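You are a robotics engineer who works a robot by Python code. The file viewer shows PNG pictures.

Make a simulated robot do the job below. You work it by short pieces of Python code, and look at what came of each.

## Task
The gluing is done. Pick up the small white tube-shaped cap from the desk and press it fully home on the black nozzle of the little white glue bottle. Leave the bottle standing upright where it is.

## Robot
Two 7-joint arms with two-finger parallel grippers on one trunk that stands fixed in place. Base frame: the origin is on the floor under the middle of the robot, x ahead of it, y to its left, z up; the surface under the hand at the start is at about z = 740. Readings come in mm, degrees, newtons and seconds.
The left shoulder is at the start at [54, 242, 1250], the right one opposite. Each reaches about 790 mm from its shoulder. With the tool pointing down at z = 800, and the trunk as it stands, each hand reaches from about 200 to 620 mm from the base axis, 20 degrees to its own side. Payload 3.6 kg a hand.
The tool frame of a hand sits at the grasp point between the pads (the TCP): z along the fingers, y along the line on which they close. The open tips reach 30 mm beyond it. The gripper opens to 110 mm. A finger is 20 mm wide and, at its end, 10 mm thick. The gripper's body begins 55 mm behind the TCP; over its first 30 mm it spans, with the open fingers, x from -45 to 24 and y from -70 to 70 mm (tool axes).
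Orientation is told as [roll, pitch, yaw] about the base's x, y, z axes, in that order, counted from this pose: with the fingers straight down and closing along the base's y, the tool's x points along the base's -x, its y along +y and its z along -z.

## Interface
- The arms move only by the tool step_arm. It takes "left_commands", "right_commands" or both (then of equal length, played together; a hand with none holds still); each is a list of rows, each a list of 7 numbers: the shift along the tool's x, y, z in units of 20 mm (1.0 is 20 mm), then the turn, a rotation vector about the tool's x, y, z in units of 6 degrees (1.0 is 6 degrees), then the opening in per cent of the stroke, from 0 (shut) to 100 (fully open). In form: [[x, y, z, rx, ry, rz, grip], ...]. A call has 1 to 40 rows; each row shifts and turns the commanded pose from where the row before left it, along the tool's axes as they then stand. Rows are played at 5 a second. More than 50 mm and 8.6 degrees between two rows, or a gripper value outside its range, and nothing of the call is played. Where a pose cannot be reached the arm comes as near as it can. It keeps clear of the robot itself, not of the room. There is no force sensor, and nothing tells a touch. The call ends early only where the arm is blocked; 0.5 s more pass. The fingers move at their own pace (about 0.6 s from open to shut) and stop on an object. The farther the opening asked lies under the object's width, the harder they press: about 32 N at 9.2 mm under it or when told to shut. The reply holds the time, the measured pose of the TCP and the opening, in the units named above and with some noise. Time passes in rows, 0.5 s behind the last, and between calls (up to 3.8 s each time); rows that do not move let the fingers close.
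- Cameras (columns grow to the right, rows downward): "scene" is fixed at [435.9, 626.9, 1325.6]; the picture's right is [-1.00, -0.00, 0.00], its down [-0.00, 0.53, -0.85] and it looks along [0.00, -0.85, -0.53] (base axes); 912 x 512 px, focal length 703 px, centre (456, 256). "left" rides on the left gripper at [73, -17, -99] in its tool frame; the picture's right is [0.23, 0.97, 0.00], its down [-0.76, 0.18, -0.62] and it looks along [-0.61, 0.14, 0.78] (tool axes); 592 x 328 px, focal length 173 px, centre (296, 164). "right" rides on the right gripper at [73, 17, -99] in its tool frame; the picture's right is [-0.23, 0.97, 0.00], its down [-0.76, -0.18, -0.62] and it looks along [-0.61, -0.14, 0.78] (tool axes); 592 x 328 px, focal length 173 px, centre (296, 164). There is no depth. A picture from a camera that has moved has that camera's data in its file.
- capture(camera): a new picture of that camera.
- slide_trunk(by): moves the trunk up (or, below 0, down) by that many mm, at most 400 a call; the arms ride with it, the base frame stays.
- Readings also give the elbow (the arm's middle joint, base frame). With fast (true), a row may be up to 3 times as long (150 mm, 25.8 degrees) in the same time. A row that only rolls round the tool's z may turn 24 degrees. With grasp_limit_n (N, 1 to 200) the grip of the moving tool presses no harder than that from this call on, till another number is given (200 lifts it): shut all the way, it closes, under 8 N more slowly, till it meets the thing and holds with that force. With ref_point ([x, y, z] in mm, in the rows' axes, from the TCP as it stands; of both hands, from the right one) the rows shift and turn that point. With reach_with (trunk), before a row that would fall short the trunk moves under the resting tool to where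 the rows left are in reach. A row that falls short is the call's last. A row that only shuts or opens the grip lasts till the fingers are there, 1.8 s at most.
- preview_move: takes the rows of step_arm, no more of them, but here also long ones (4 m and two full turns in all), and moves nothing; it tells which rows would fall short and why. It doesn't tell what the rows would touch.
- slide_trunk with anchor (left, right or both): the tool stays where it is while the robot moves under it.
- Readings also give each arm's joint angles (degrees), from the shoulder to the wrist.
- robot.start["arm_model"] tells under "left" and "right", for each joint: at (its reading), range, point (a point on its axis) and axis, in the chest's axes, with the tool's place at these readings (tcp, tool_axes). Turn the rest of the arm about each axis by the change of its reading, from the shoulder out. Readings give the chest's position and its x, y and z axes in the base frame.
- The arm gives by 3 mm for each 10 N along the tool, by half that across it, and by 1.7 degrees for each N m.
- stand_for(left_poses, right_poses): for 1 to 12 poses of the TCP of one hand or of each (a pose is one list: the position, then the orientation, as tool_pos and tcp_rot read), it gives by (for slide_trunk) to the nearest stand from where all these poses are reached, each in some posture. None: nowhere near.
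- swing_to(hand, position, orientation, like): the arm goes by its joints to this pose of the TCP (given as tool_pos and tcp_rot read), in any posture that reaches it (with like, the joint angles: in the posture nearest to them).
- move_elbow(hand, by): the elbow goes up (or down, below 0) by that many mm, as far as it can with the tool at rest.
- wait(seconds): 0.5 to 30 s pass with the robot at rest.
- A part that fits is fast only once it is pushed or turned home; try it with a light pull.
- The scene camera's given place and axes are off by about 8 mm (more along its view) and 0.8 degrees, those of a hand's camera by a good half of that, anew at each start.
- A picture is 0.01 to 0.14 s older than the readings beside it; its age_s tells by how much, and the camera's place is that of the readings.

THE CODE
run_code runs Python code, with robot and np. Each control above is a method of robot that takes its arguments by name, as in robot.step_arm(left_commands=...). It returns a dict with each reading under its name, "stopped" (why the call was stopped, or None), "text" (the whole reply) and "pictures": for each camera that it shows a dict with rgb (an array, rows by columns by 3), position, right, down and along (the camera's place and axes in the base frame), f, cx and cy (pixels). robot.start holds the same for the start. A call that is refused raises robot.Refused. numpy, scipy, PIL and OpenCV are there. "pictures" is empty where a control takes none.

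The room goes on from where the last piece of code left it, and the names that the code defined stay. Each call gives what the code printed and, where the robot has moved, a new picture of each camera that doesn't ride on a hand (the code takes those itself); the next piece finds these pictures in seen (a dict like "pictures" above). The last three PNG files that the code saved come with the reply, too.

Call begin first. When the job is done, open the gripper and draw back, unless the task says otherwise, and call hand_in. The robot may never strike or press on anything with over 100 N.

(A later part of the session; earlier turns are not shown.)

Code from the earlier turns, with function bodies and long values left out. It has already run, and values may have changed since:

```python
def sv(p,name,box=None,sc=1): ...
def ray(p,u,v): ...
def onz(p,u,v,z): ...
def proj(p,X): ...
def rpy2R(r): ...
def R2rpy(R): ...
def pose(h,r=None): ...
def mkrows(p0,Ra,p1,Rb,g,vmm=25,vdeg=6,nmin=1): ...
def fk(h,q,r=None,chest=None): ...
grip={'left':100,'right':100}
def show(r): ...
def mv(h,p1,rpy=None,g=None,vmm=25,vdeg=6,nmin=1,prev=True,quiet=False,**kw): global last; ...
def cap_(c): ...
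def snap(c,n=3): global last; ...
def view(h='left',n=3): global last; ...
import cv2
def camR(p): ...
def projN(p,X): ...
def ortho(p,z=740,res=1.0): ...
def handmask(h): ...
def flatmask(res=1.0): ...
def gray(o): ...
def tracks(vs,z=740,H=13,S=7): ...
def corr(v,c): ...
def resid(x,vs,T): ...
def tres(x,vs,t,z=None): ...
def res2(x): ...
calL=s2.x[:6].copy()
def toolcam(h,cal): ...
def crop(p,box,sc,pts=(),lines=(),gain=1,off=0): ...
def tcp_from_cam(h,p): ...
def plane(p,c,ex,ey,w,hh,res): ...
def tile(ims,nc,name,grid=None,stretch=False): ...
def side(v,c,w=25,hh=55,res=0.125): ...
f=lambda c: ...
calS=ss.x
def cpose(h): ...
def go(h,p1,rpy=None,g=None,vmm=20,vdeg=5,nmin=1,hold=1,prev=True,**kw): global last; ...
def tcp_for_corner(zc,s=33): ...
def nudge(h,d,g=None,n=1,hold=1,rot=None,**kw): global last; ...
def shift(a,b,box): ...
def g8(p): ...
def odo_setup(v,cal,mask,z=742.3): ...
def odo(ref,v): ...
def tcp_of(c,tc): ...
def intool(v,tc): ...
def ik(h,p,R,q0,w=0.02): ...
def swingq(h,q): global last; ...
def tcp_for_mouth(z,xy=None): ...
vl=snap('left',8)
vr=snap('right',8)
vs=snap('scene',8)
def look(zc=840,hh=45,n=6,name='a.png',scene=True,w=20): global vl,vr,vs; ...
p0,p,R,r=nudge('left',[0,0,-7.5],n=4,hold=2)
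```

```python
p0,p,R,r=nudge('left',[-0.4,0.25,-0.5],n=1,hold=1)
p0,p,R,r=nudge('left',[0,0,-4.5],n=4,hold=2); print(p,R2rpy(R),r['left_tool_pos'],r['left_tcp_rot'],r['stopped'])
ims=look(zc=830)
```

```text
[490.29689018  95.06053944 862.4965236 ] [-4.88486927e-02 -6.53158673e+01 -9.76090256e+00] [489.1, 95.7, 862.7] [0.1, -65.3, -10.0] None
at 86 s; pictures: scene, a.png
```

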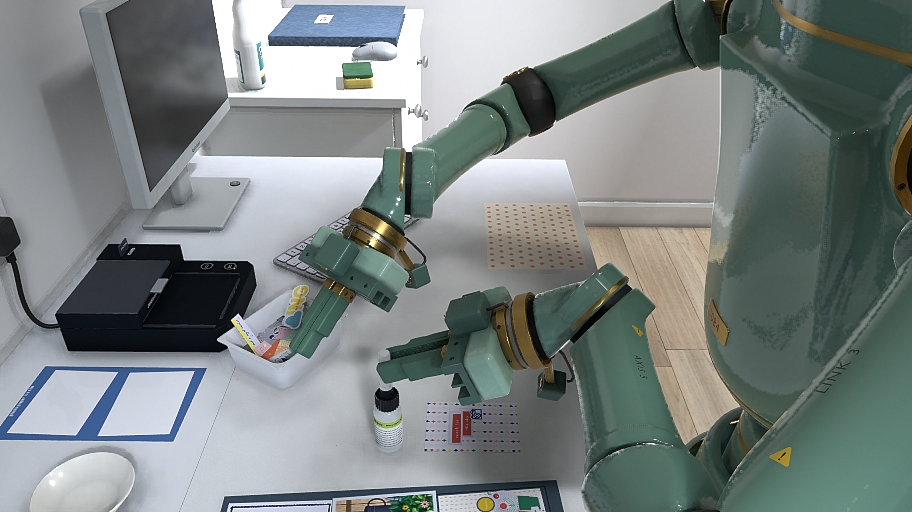

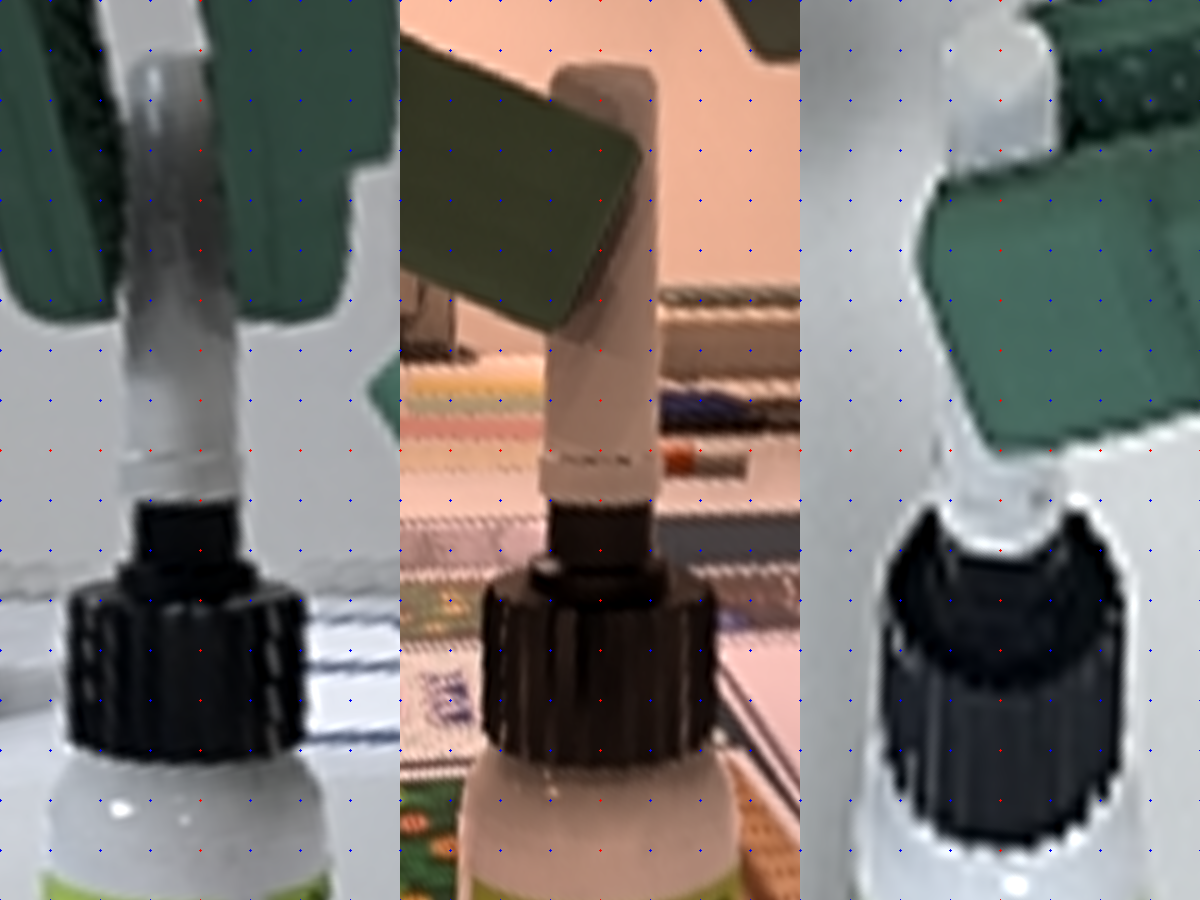

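```python
def rimg(n=6): return side(snap('right',n),np.array([519.5,91,825.]),w=20,hh=45,res=0.1)
def match(a,b,box,S=(30,130)):
    ga,gb=gray(a),gray(b); x0,y0,x1,y1=box
    X0_,Y0_=max(0,x0-S[0]),max(0,y0-S[1])
    cc=cv2.matchTemplate(gb[Y0_:y1+S[1],X0_:x1+S[0]],ga[y0:y1,x0:x1],cv2.TM_CCOEFF_NORMED)
    j,i=np.unravel_index(cc.argmax(),cc.shape); return round((X0_+i-x0)*.1,1),round((Y0_+j-y0)*.1,1),round(float(cc.max()),2)
I0=rimg(); cum=0; seq=[I0]
def track(I): print('cum',cum,'captop',match(I0,I,(175,45,275,105)),'finger',match(I0,I,(60,250,150,345)),'collar',match(I0,I,(70,690,330,790),S=(30,60)))
for d in ([0,-0.4,-2],[0,0,-2],[0,0,-1.5],[0,0,-1.5]):
    p0,p,R,r=nudge('left',d,n=2,hold=2); cum+=-d[2]
    I=rimg(); seq.append(I); track(I); print('   ',r['left_tool_pos'],r['left_tcp_rot'],r['left_grip_width'],r['stopped'])
tile(seq[1:],4,'b.png',stretch=True)
ims=look(zc=830)
```

```text
cum 2 captop (np.float64(0.4), np.float64(2.4), 1.0) finger (np.float64(1.4), np.float64(3.1), 0.97) collar (np.float64(0.0), np.float64(0.0), 1.0)
    [488.9, 94.7, 860.9] [0.1, -65.3, -10.0] 10.8 None
cum 4 captop (np.float64(0.0), np.float64(5.0), 0.99) finger (np.float64(0.7), np.float64(6.0), 0.98) collar (np.float64(-0.5), np.float64(0.7), 0.99)
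    [489.1, 94.5, 858.4] [0.1, -65.3, -10.0] 10.8 None
cum 5.5 captop (np.float64(-0.1), np.float64(6.8), 0.99) finger (np.float64(0.0), np.float64(7.5), 0.99) collar (np.float64(-0.1), np.float64(0.9), 0.99)
    [488.9, 94.2, 856.3] [0.1, -65.3, -10.0] 10.8 None
cum 7.0 captop (np.float64(-0.7), np.float64(7.4), 0.99) finger (np.float64(-0.5), np.float64(8.2), 0.99) collar (np.float64(-0.1), np.float64(1.0), 0.99)
    [488.4, 94.2, 855.8] [0.1, -65.3, -10.0] 10.8 None
at 90 s; pictures: scene, b.png, a.png
```

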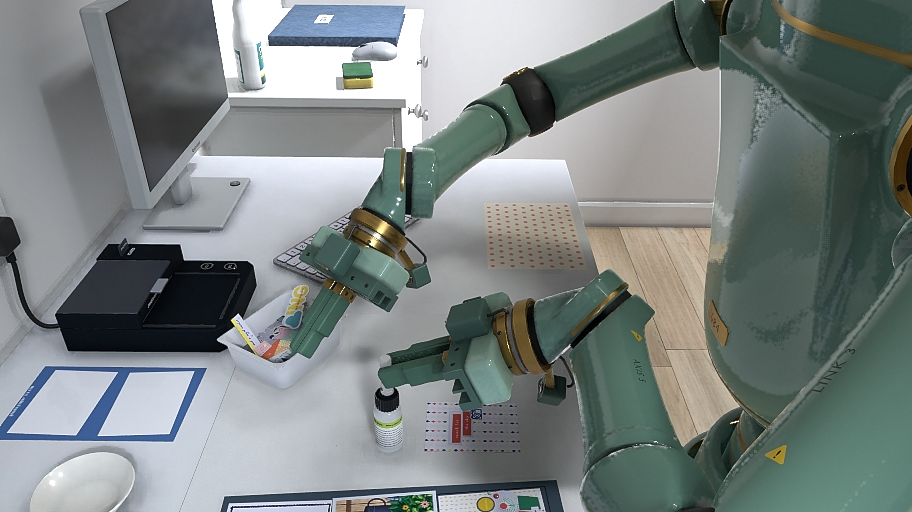

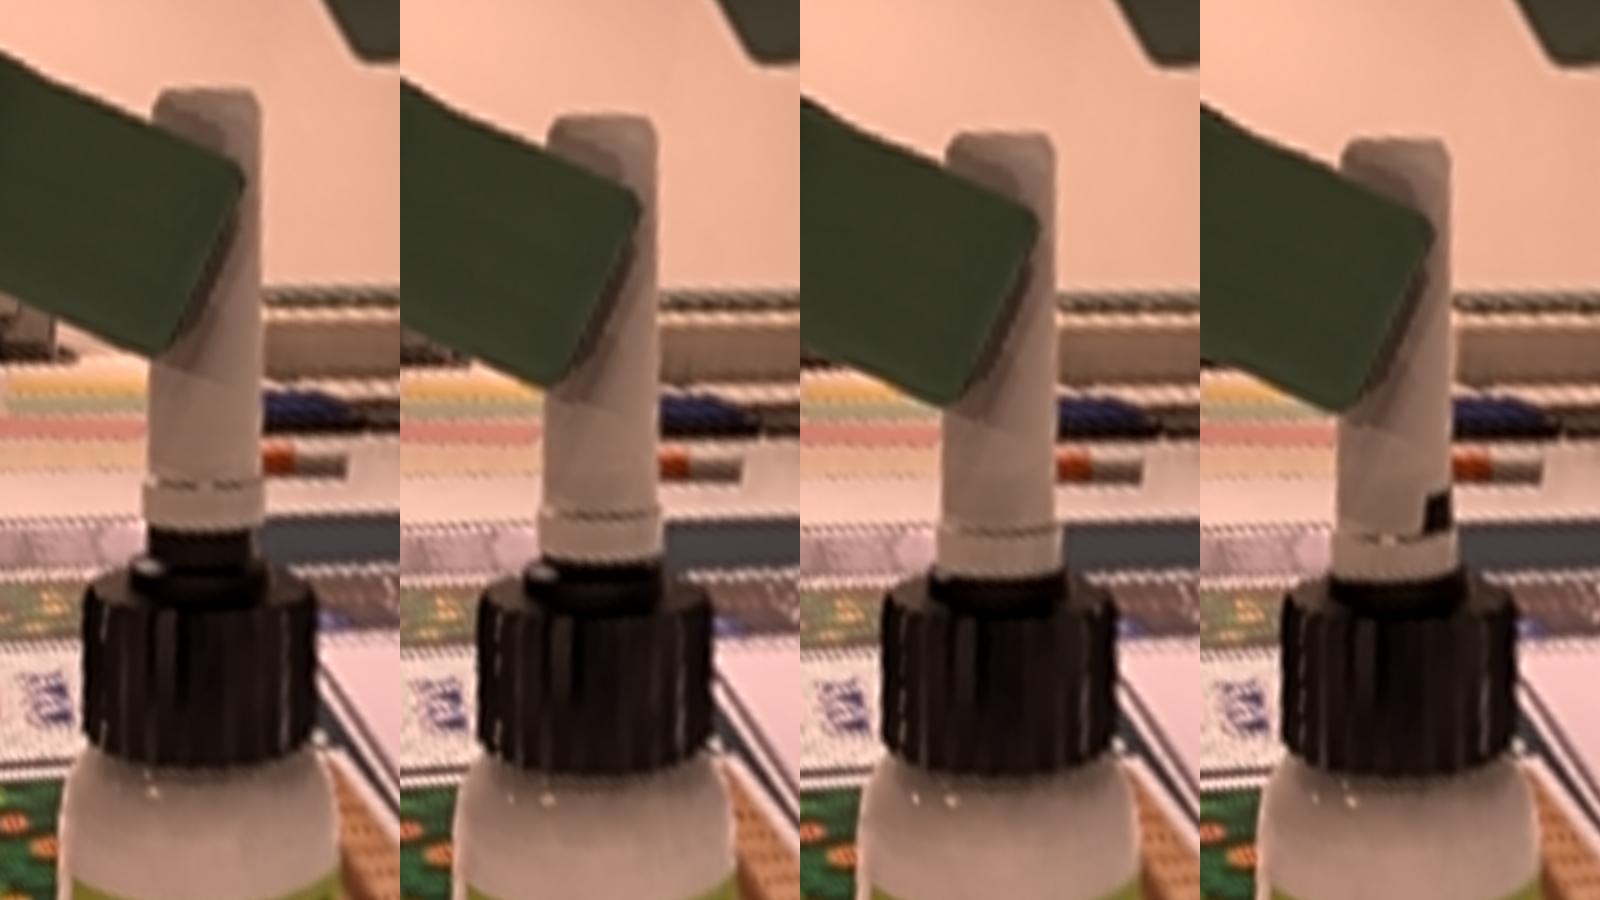

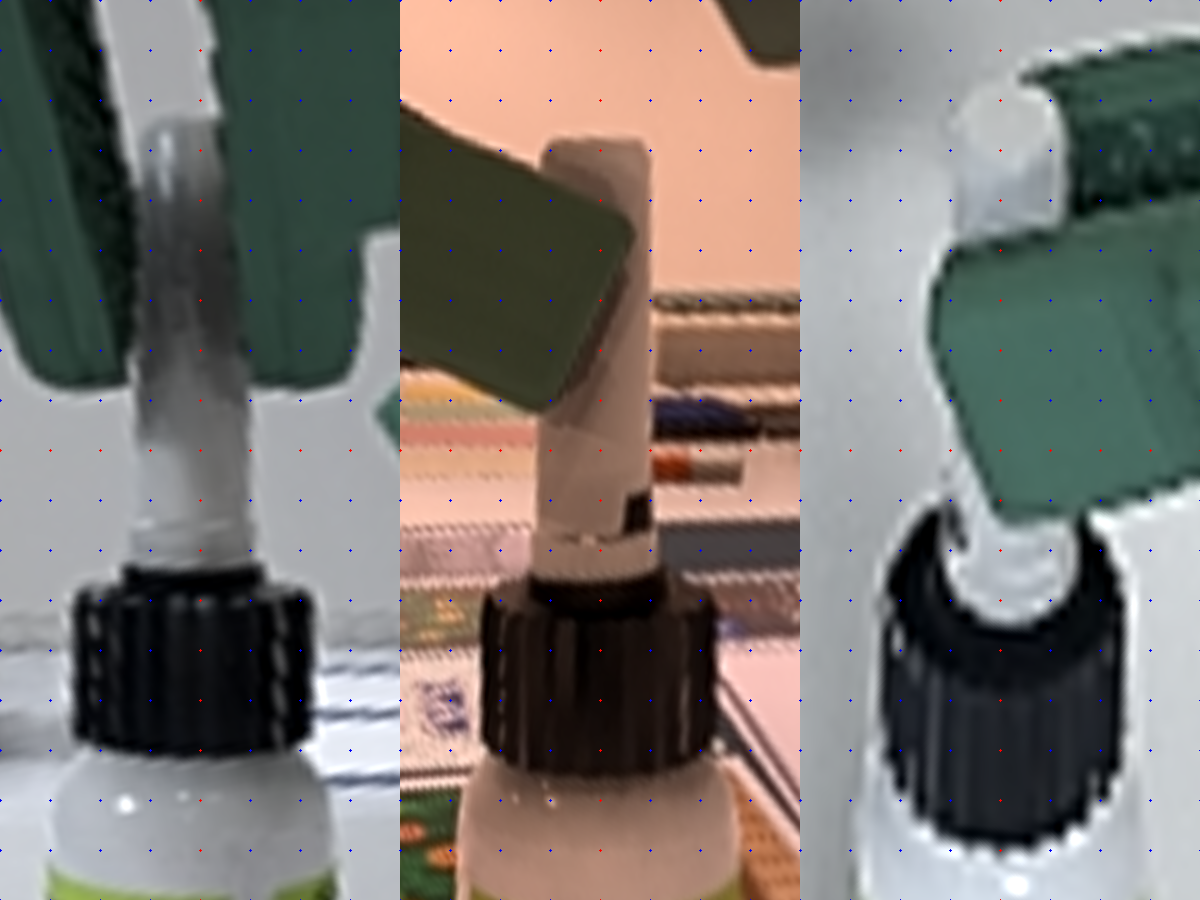

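```python
def track(I): 
    a=match(I0,I,(175,45,275,105)); b=match(I0,I,(60,250,150,345)); c=match(I0,I,(70,690,330,790),S=(30,60))
    print('cum',cum,'cap-collar',np.round(np.subtract(a[:2],c[:2]),1),'finger-collar',np.round(np.subtract(b[:2],c[:2]),1),'collar',np.array(c))
seq=[]
for d in ([0.7,0,-0.5],[0.3,0,-1],[0.3,0,-1],[0.3,0,-1]):
    p0,p,R,r=nudge('left',d,n=2,hold=2); cum+=-d[2]
    I=rimg(); seq.append(I); track(I); print('   ',r['left_tool_pos'],r['left_tcp_rot'],r['left_grip_width'],r['stopped'])
tile(seq,4,'b.png',stretch=True)
ims=look(zc=830)
```

```text
cum 7.5 cap-collar [0.8 7.4] finger-collar [0.8 8.1] collar [0.2  0.9  0.98]
    [491.5, 93.5, 853.4] [0.1, -65.3, -10.0] 10.8 None
cum 8.5 cap-collar [0.9 8. ] finger-collar [0.9 8.6] collar [0.6  0.9  0.95]
    [490.5, 93.8, 854.3] [0.1, -65.3, -10.0] 10.8 None
cum 9.5 cap-collar [0.5 8.4] finger-collar [-2.4  7.7] collar [1.2  1.2  0.93]
    [490.6, 93.8, 853.6] [0.3, -65.5, -9.9] 10.8 None
cum 10.5 cap-collar [0.5 8.4] finger-collar [-2.   7.9] collar [1.2  1.1  0.93]
    [490.6, 93.8, 853.6] [0.3, -65.5, -9.9] 10.8 None
at 94 s; pictures: scene, b.png, a.png
```

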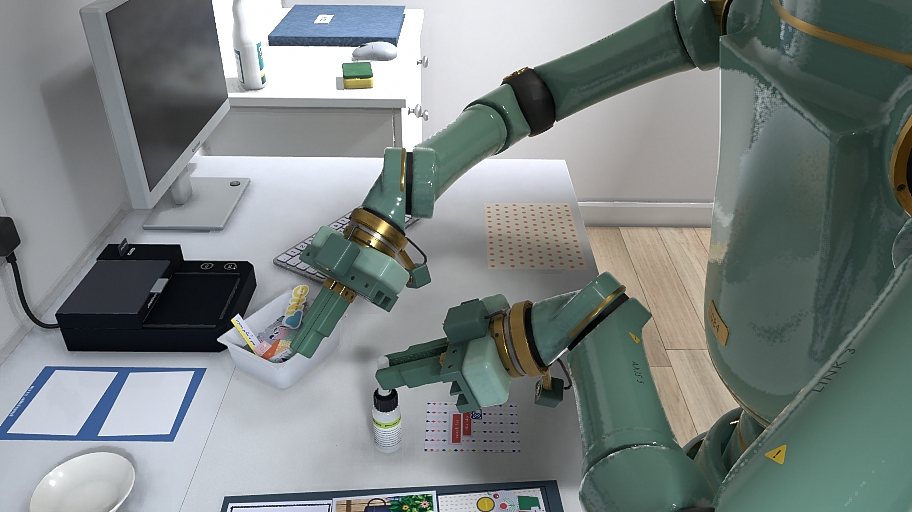

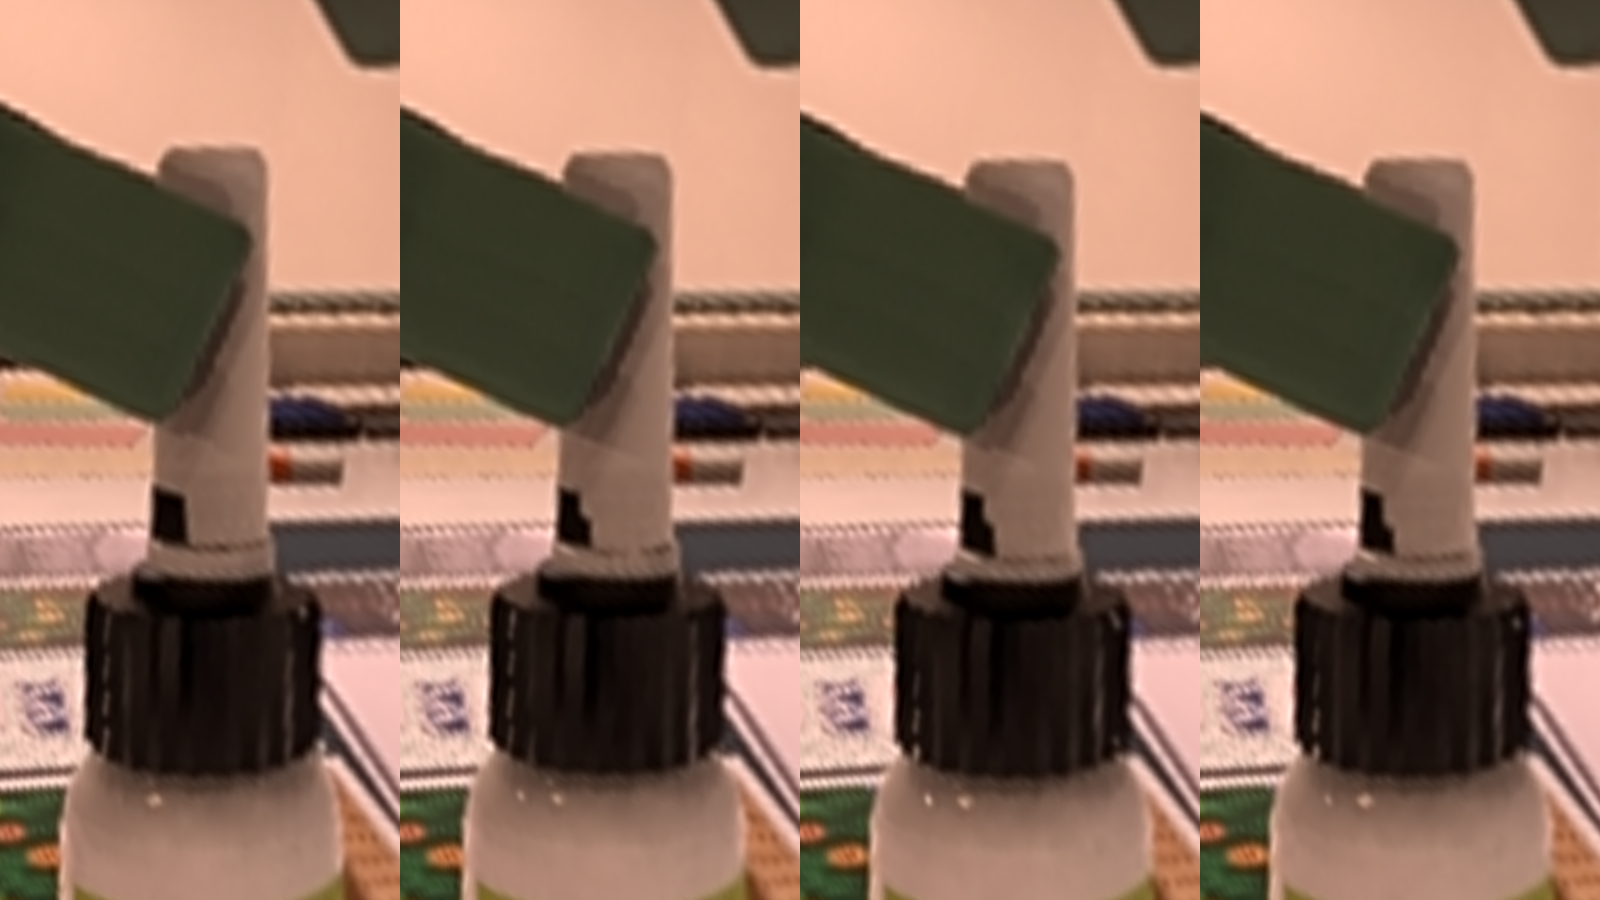

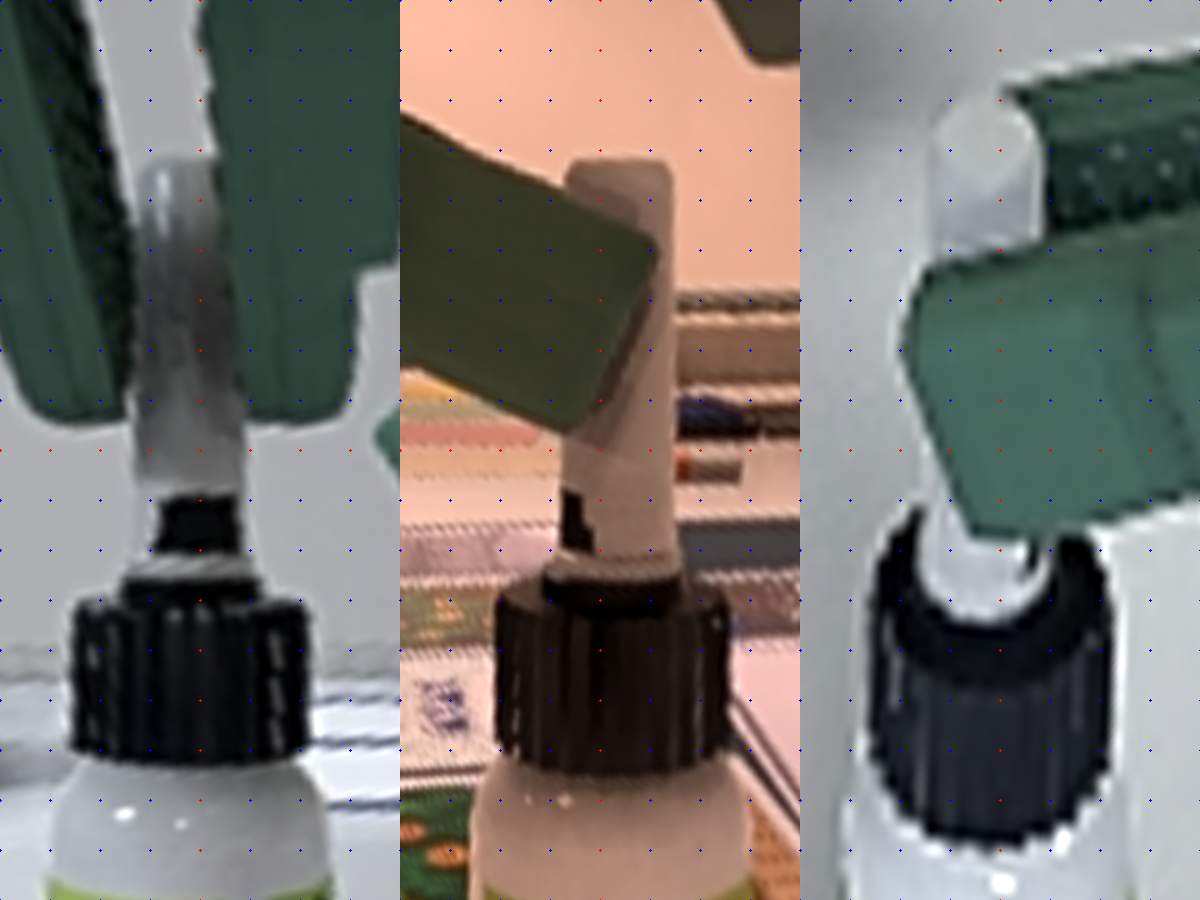

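```python
seq=[]
for d in ([-1.0,0,0],[-0.7,0,-0.3],[0,0,-1],[0,0,-1]):
    p0,p,R,r=nudge('left',d,n=2,hold=2); cum+=-d[2]
    I=rimg(); seq.append(I); track(I); print('   ',r['left_tool_pos'],r['left_tcp_rot'],r['left_grip_width'],r['stopped'])
tile(seq,4,'b.png',stretch=True)
ims=look(zc=805,hh=70,w=22)
```

```text
cum 10.5 cap-collar [0.3 8.3] finger-collar [-3.2  7.4] collar [0.8  1.1  0.95]
    [490.1, 93.8, 853.5] [0.1, -65.7, -9.8] 10.8 None
cum 10.8 cap-collar [0.2 8.3] finger-collar [-1.4  8.4] collar [0.   1.   0.99]
    [489.8, 94.9, 853.0] [0.2, -65.8, -9.9] 10.8 None
cum 11.8 cap-collar [0.2 8.4] finger-collar [-1.4  8.5] collar [0.   0.9  0.98]
    [489.6, 94.9, 852.8] [0.0, -66.0, -9.7] 10.8 None
cum 12.8 cap-collar [0.  8.2] finger-collar [-2.3  8.2] collar [0.   1.3  0.98]
    [488.3, 93.3, 853.1] [0.3, -66.2, -10.0] 10.8 None
at 98 s; pictures: scene, b.png, a.png
```

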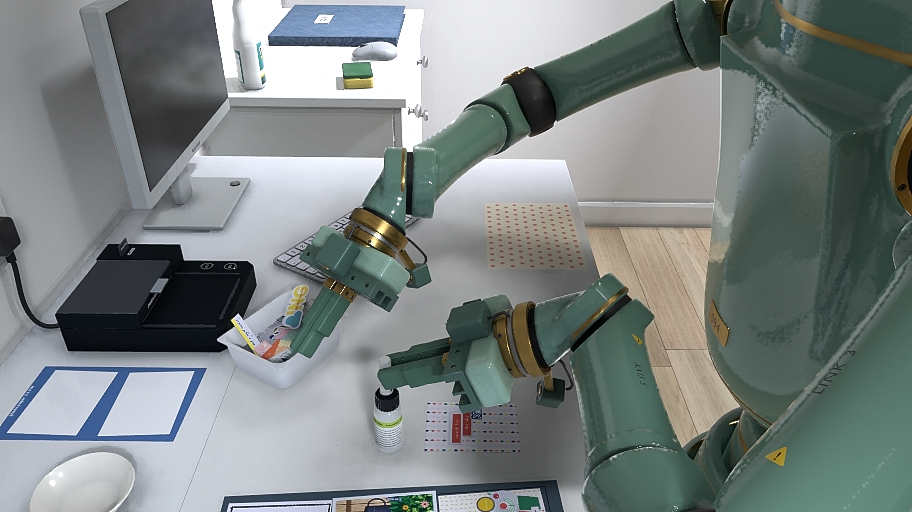

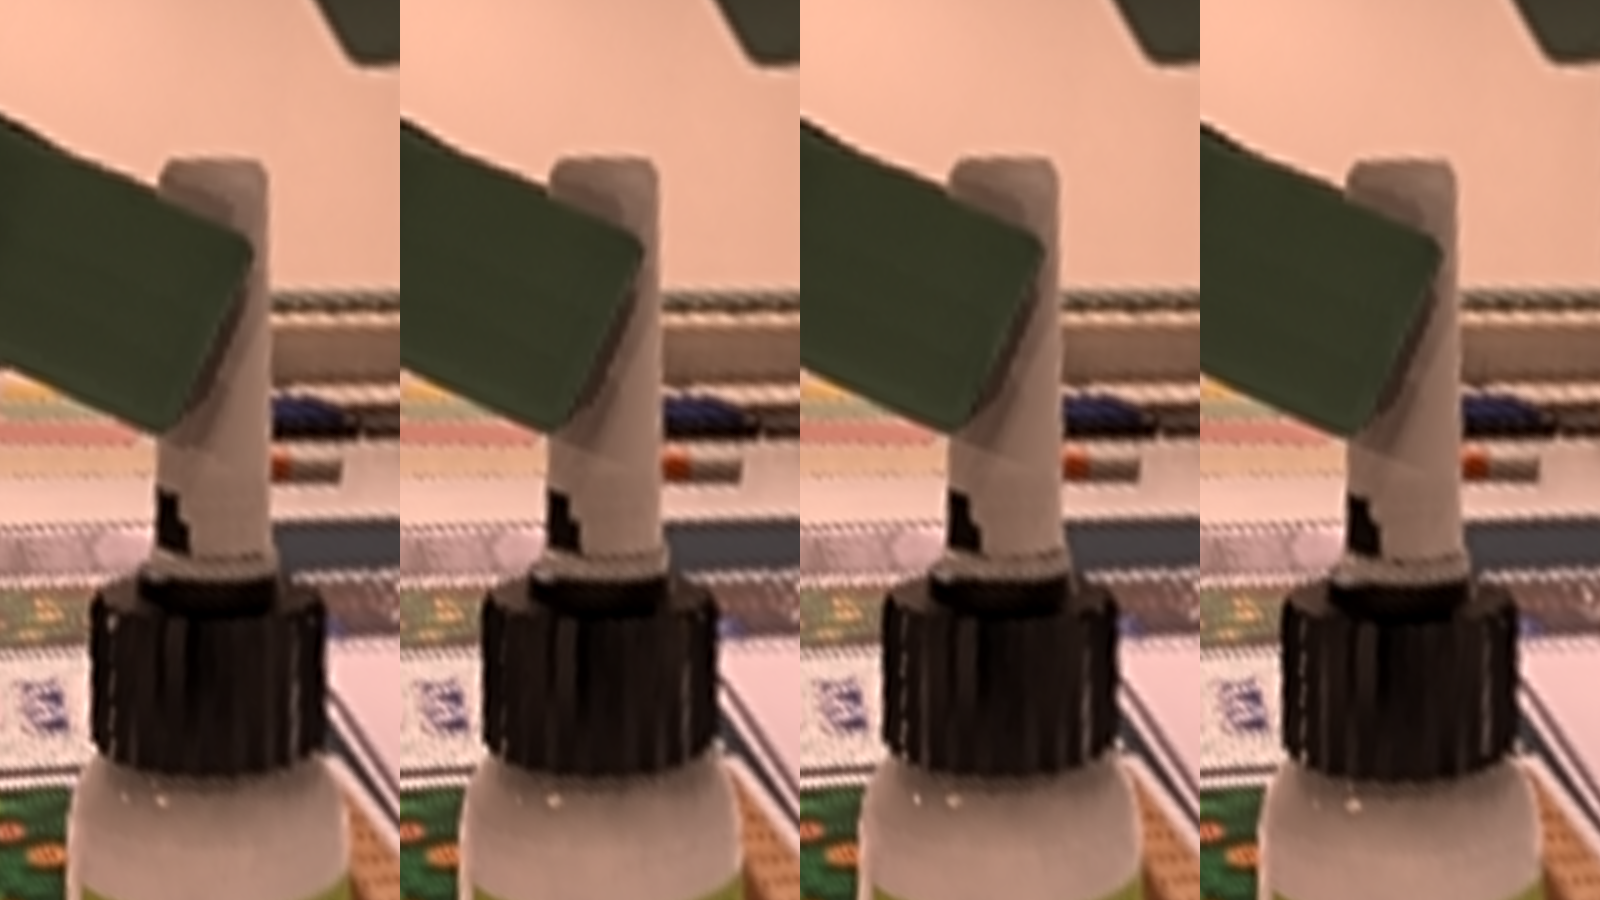

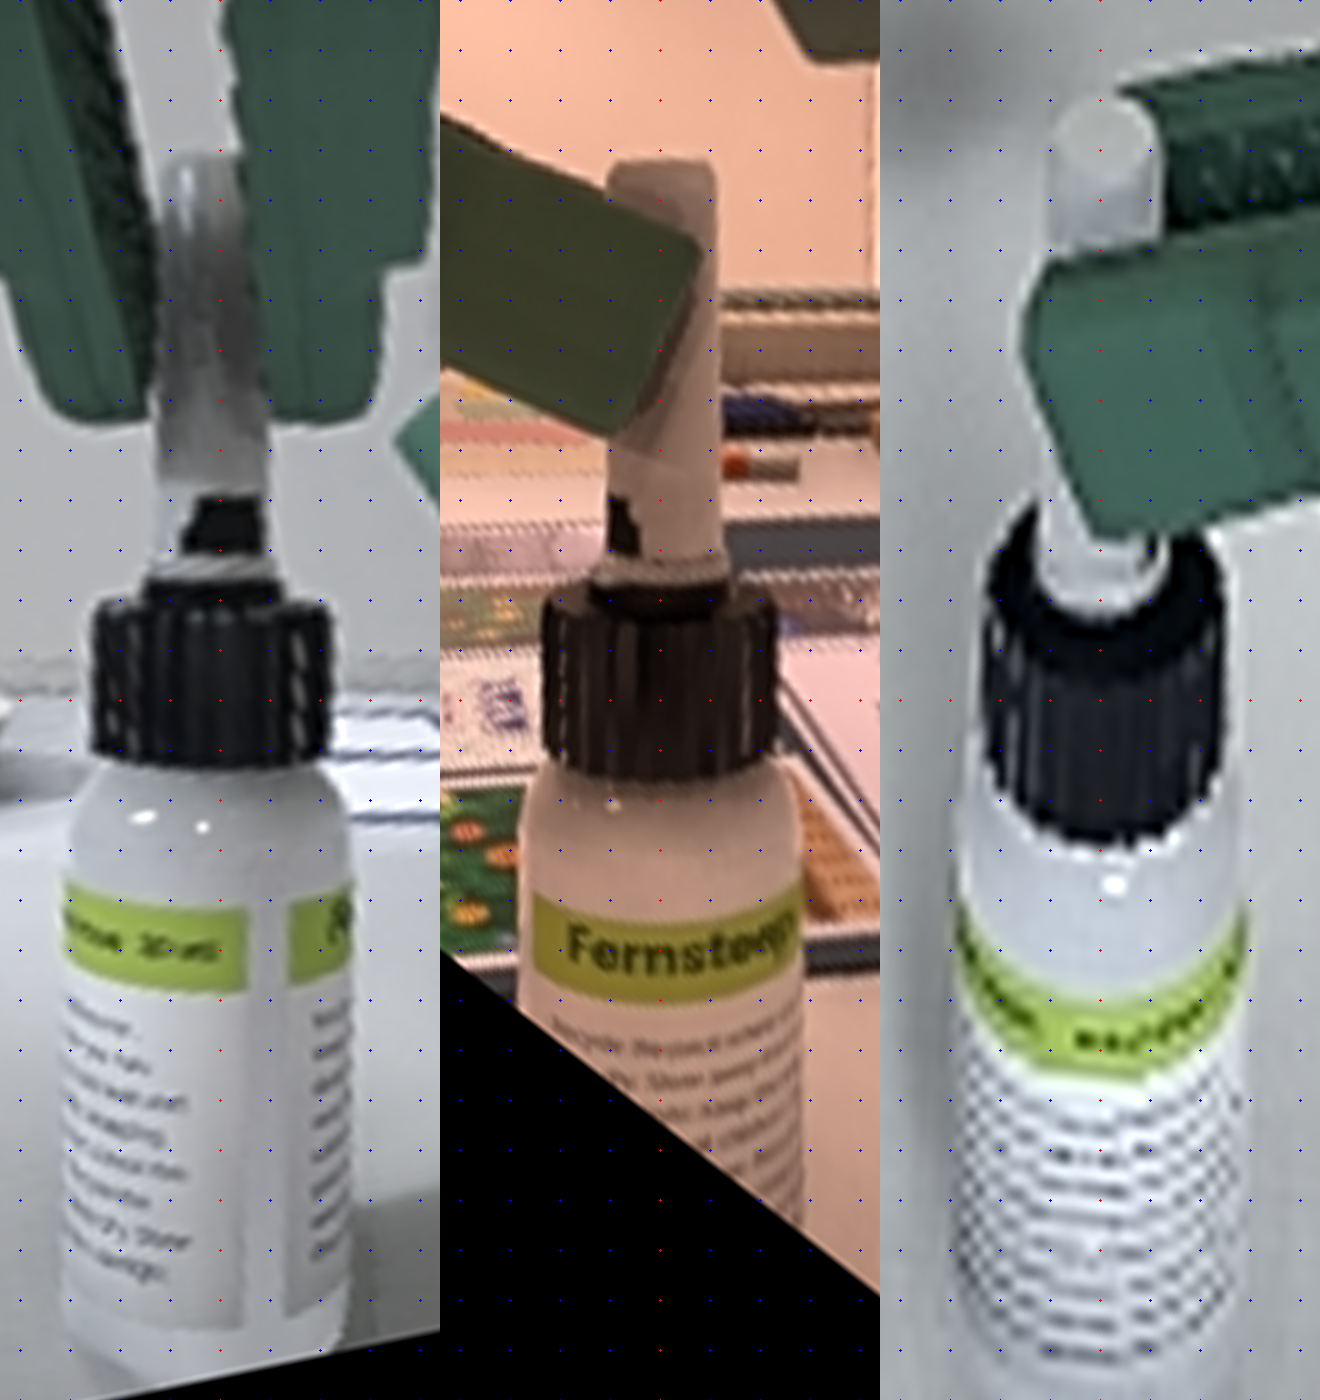

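```python
seq=[]
for d in ([0,0,2],[0,0,2],[0,0,1.5],[0,0,1.5]):
    p0,p,R,r=nudge('left',d,n=2,hold=2); cum+=-d[2]
    I=rimg(); seq.append(I); track(I); print('   ',r['left_tool_pos'],r['left_tcp_rot'],r['left_grip_width'],r['stopped'])
tile(seq,4,'b.png',stretch=True)
```

```text
cum 10.8 cap-collar [0.  8.3] finger-collar [-2.8  8. ] collar [-0.2   0.9   0.98]
    [488.3, 93.5, 853.3] [0.1, -65.9, -9.8] 10.8 None
cum 8.8 cap-collar [0.3 7.8] finger-collar [0.3 8.8] collar [-0.8   0.9   0.96]
    [488.0, 93.9, 852.8] [-0.2, -65.5, -9.6] 10.8 None
cum 7.300000000000001 cap-collar [0.2 7.3] finger-collar [0.2 8.1] collar [-0.6   0.8   0.98]
    [487.8, 95.0, 854.6] [-0.5, -65.4, -9.4] 10.8 None
cum 5.800000000000001 cap-collar [0.2 6.1] finger-collar [0.4 6.9] collar [-0.8   0.7   0.97]
    [489.0, 95.2, 855.9] [-0.3, -65.3, -9.7] 10.8 None
at 101 s; pictures: scene, b.png
```

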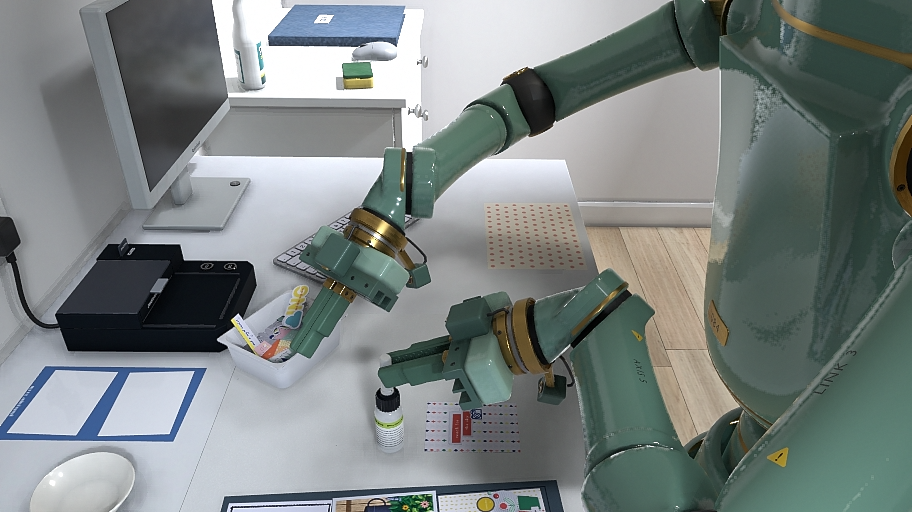

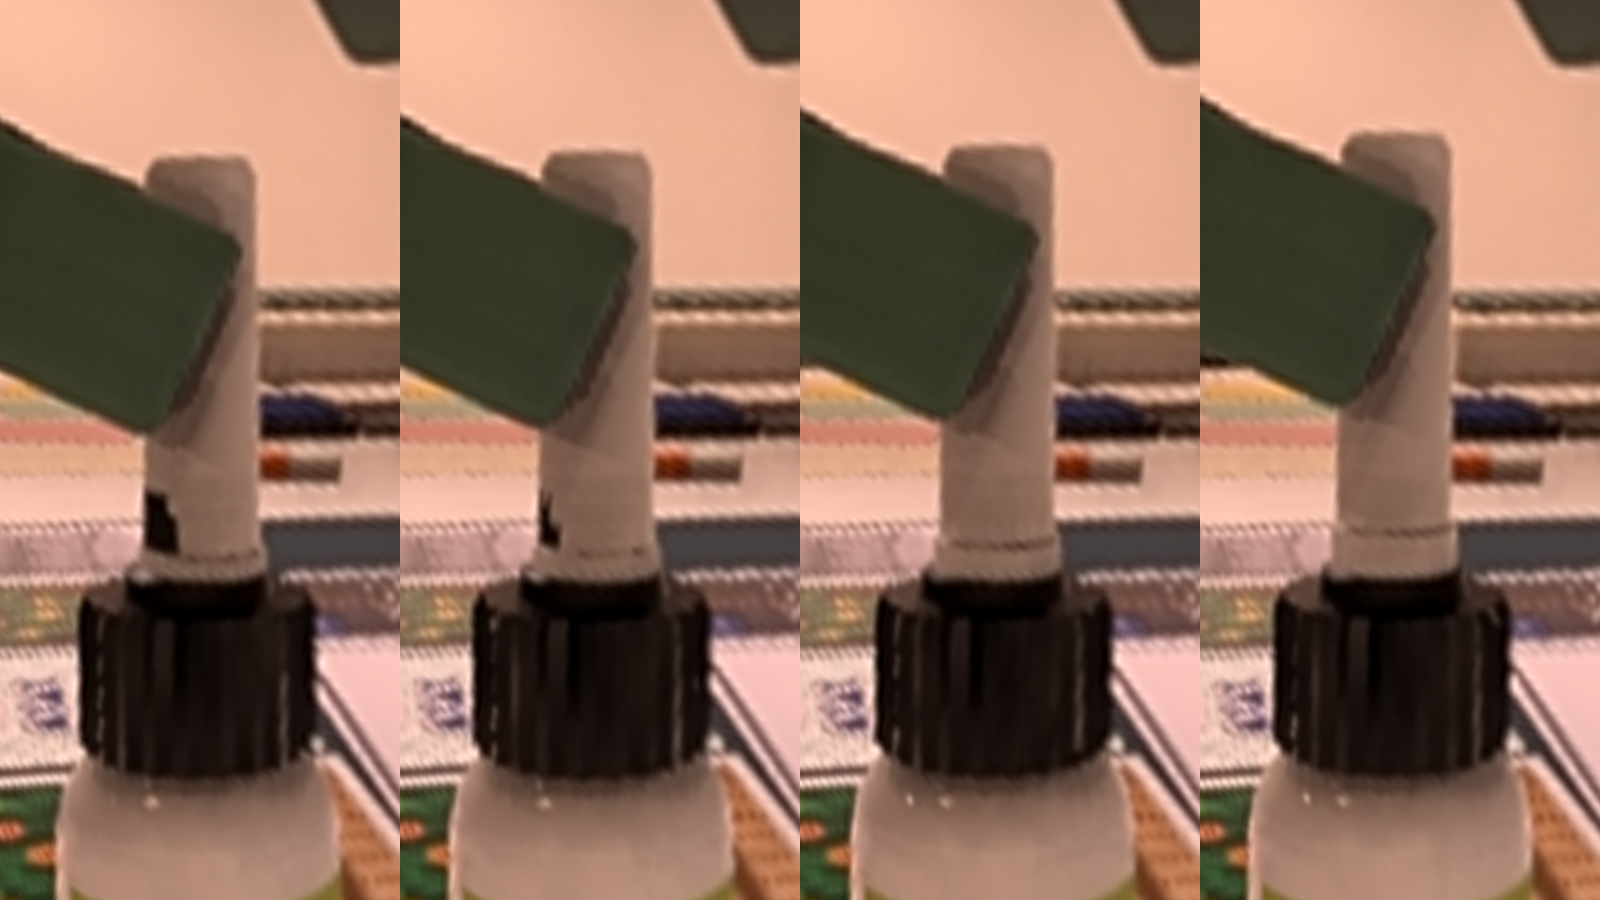

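```python
seq=[]
for d in ([0.3,0,1],[0,0,1],[0,0,1.5]):
    p0,p,R,r=nudge('left',d,n=2,hold=2); cum+=-d[2]
    I=rimg(); seq.append(I); track(I); print('   ',r['left_tool_pos'],r['left_tcp_rot'],r['left_grip_width'],r['stopped'])
tile(seq,3,'b.png',stretch=True)
```

```text
cum 4.800000000000001 cap-collar [0.2 6. ] finger-collar [1.2 7. ] collar [-1.1  -0.8   0.96]
    [488.0, 94.6, 856.7] [-0.2, -65.3, -9.7] 10.8 None
cum 3.8000000000000007 cap-collar [0.2 5.6] finger-collar [1.2 6.6] collar [-0.4  -1.8   0.91]
    [488.6, 93.9, 859.2] [-0.3, -65.3, -9.7] 10.8 None
cum 2.3000000000000007 cap-collar [0.2 5.9] finger-collar [1.1 6.8] collar [-0.4  -2.8   0.92]
    [488.5, 96.1, 859.4] [-0.3, -65.3, -9.7] 10.8 None
at 104 s; pictures: scene, b.png
```

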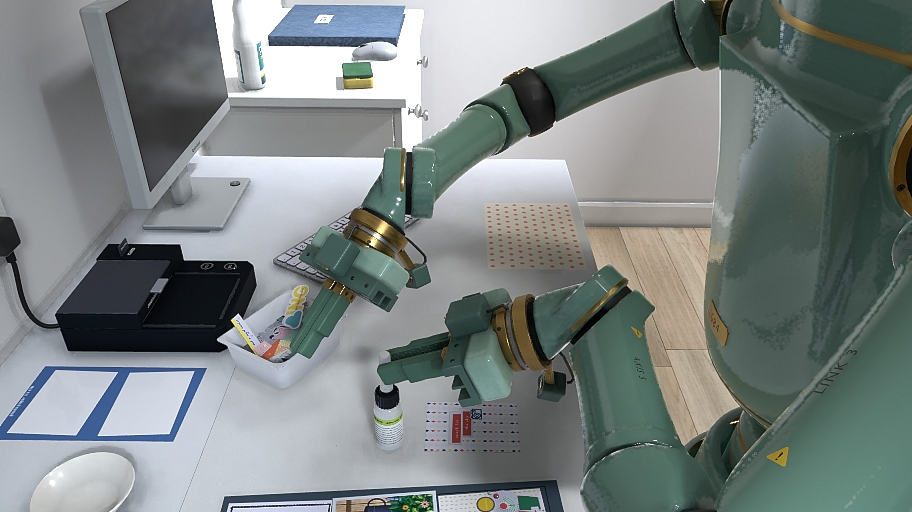

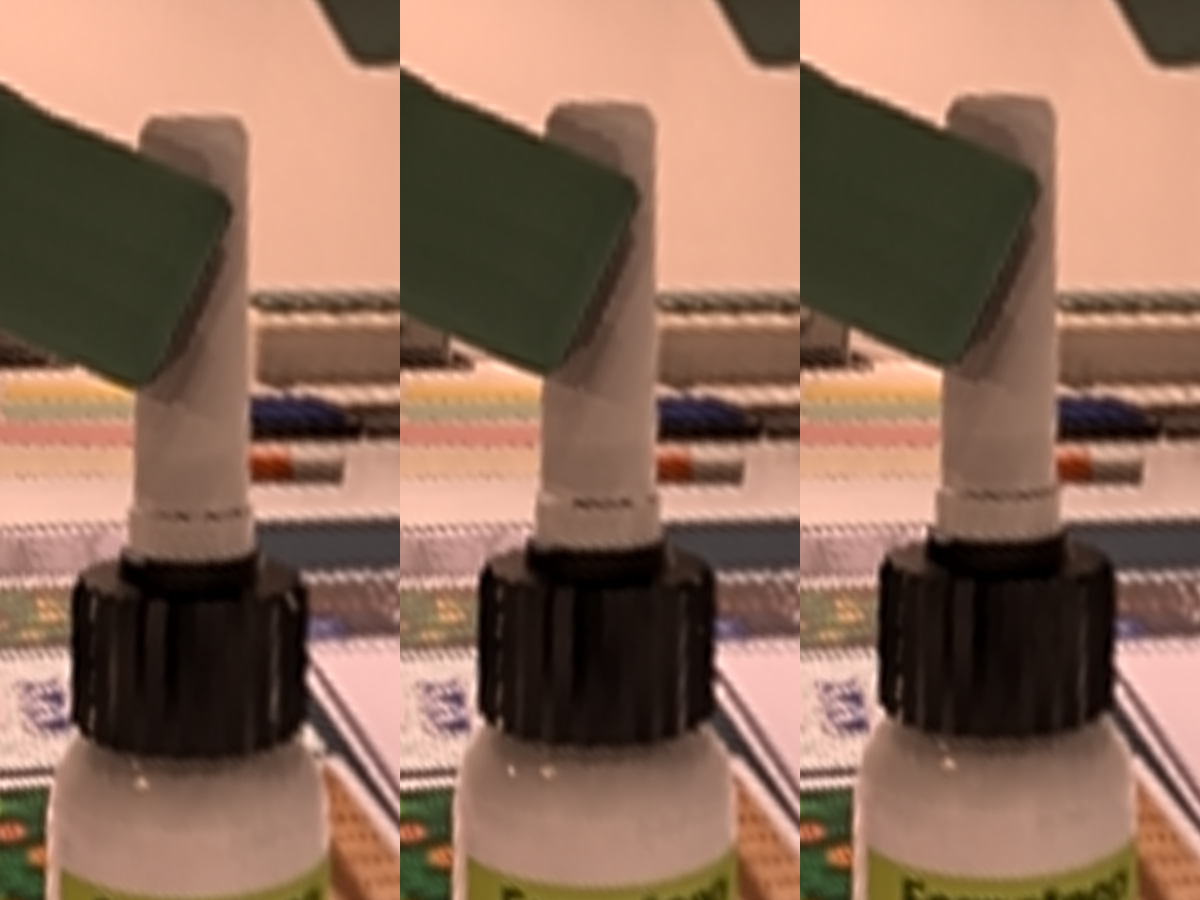

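```python
seq=[]
for d in ([0,0,-3.7],[0,0,-3.5],[0,0,3.0]):
    p0,p,R,r=nudge('left',d,n=4,hold=2); cum+=-d[2]
    I=rimg(); seq.append(I); track(I); print('   ',r['left_tool_pos'],r['left_tcp_rot'],r['left_grip_width'],r['stopped'])
r=robot.step_arm(left_commands=[[0,0,0,0,0,0,g] for g in (8,11,14,18,24,32,40,40)]); last=r; grip['left']=40
print(r['left_grip_width'],r['stopped'])
I=rimg(); seq.append(I); track(I)
tile(seq,4,'b.png',stretch=True)
ims=look(zc=805,hh=70,w=30)
```

```text
cum 6.000000000000001 cap-collar [0.2 5.7] finger-collar [0.2 6.6] collar [-0.6   1.1   0.97]
    [488.6, 94.0, 856.1] [-0.3, -65.3, -9.7] 10.8 None
cum 9.5 cap-collar [0.1 5.7] finger-collar [0.3 6.8] collar [-0.5   1.2   0.97]
    [488.6, 93.9, 855.8] [-0.2, -65.6, -9.6] 10.8 None
cum 6.5 cap-collar [0.2 5.7] finger-collar [0.4 6.7] collar [-0.3   1.1   0.98]
    [489.0, 93.9, 856.0] [-0.2, -65.4, -9.7] 10.8 None
43.5 None
cum 6.5 cap-collar [0.  5.6] finger-collar [-2.5  9.6] collar [-0.5   1.2   0.96]
at 111 s; pictures: scene, b.png, a.png
```

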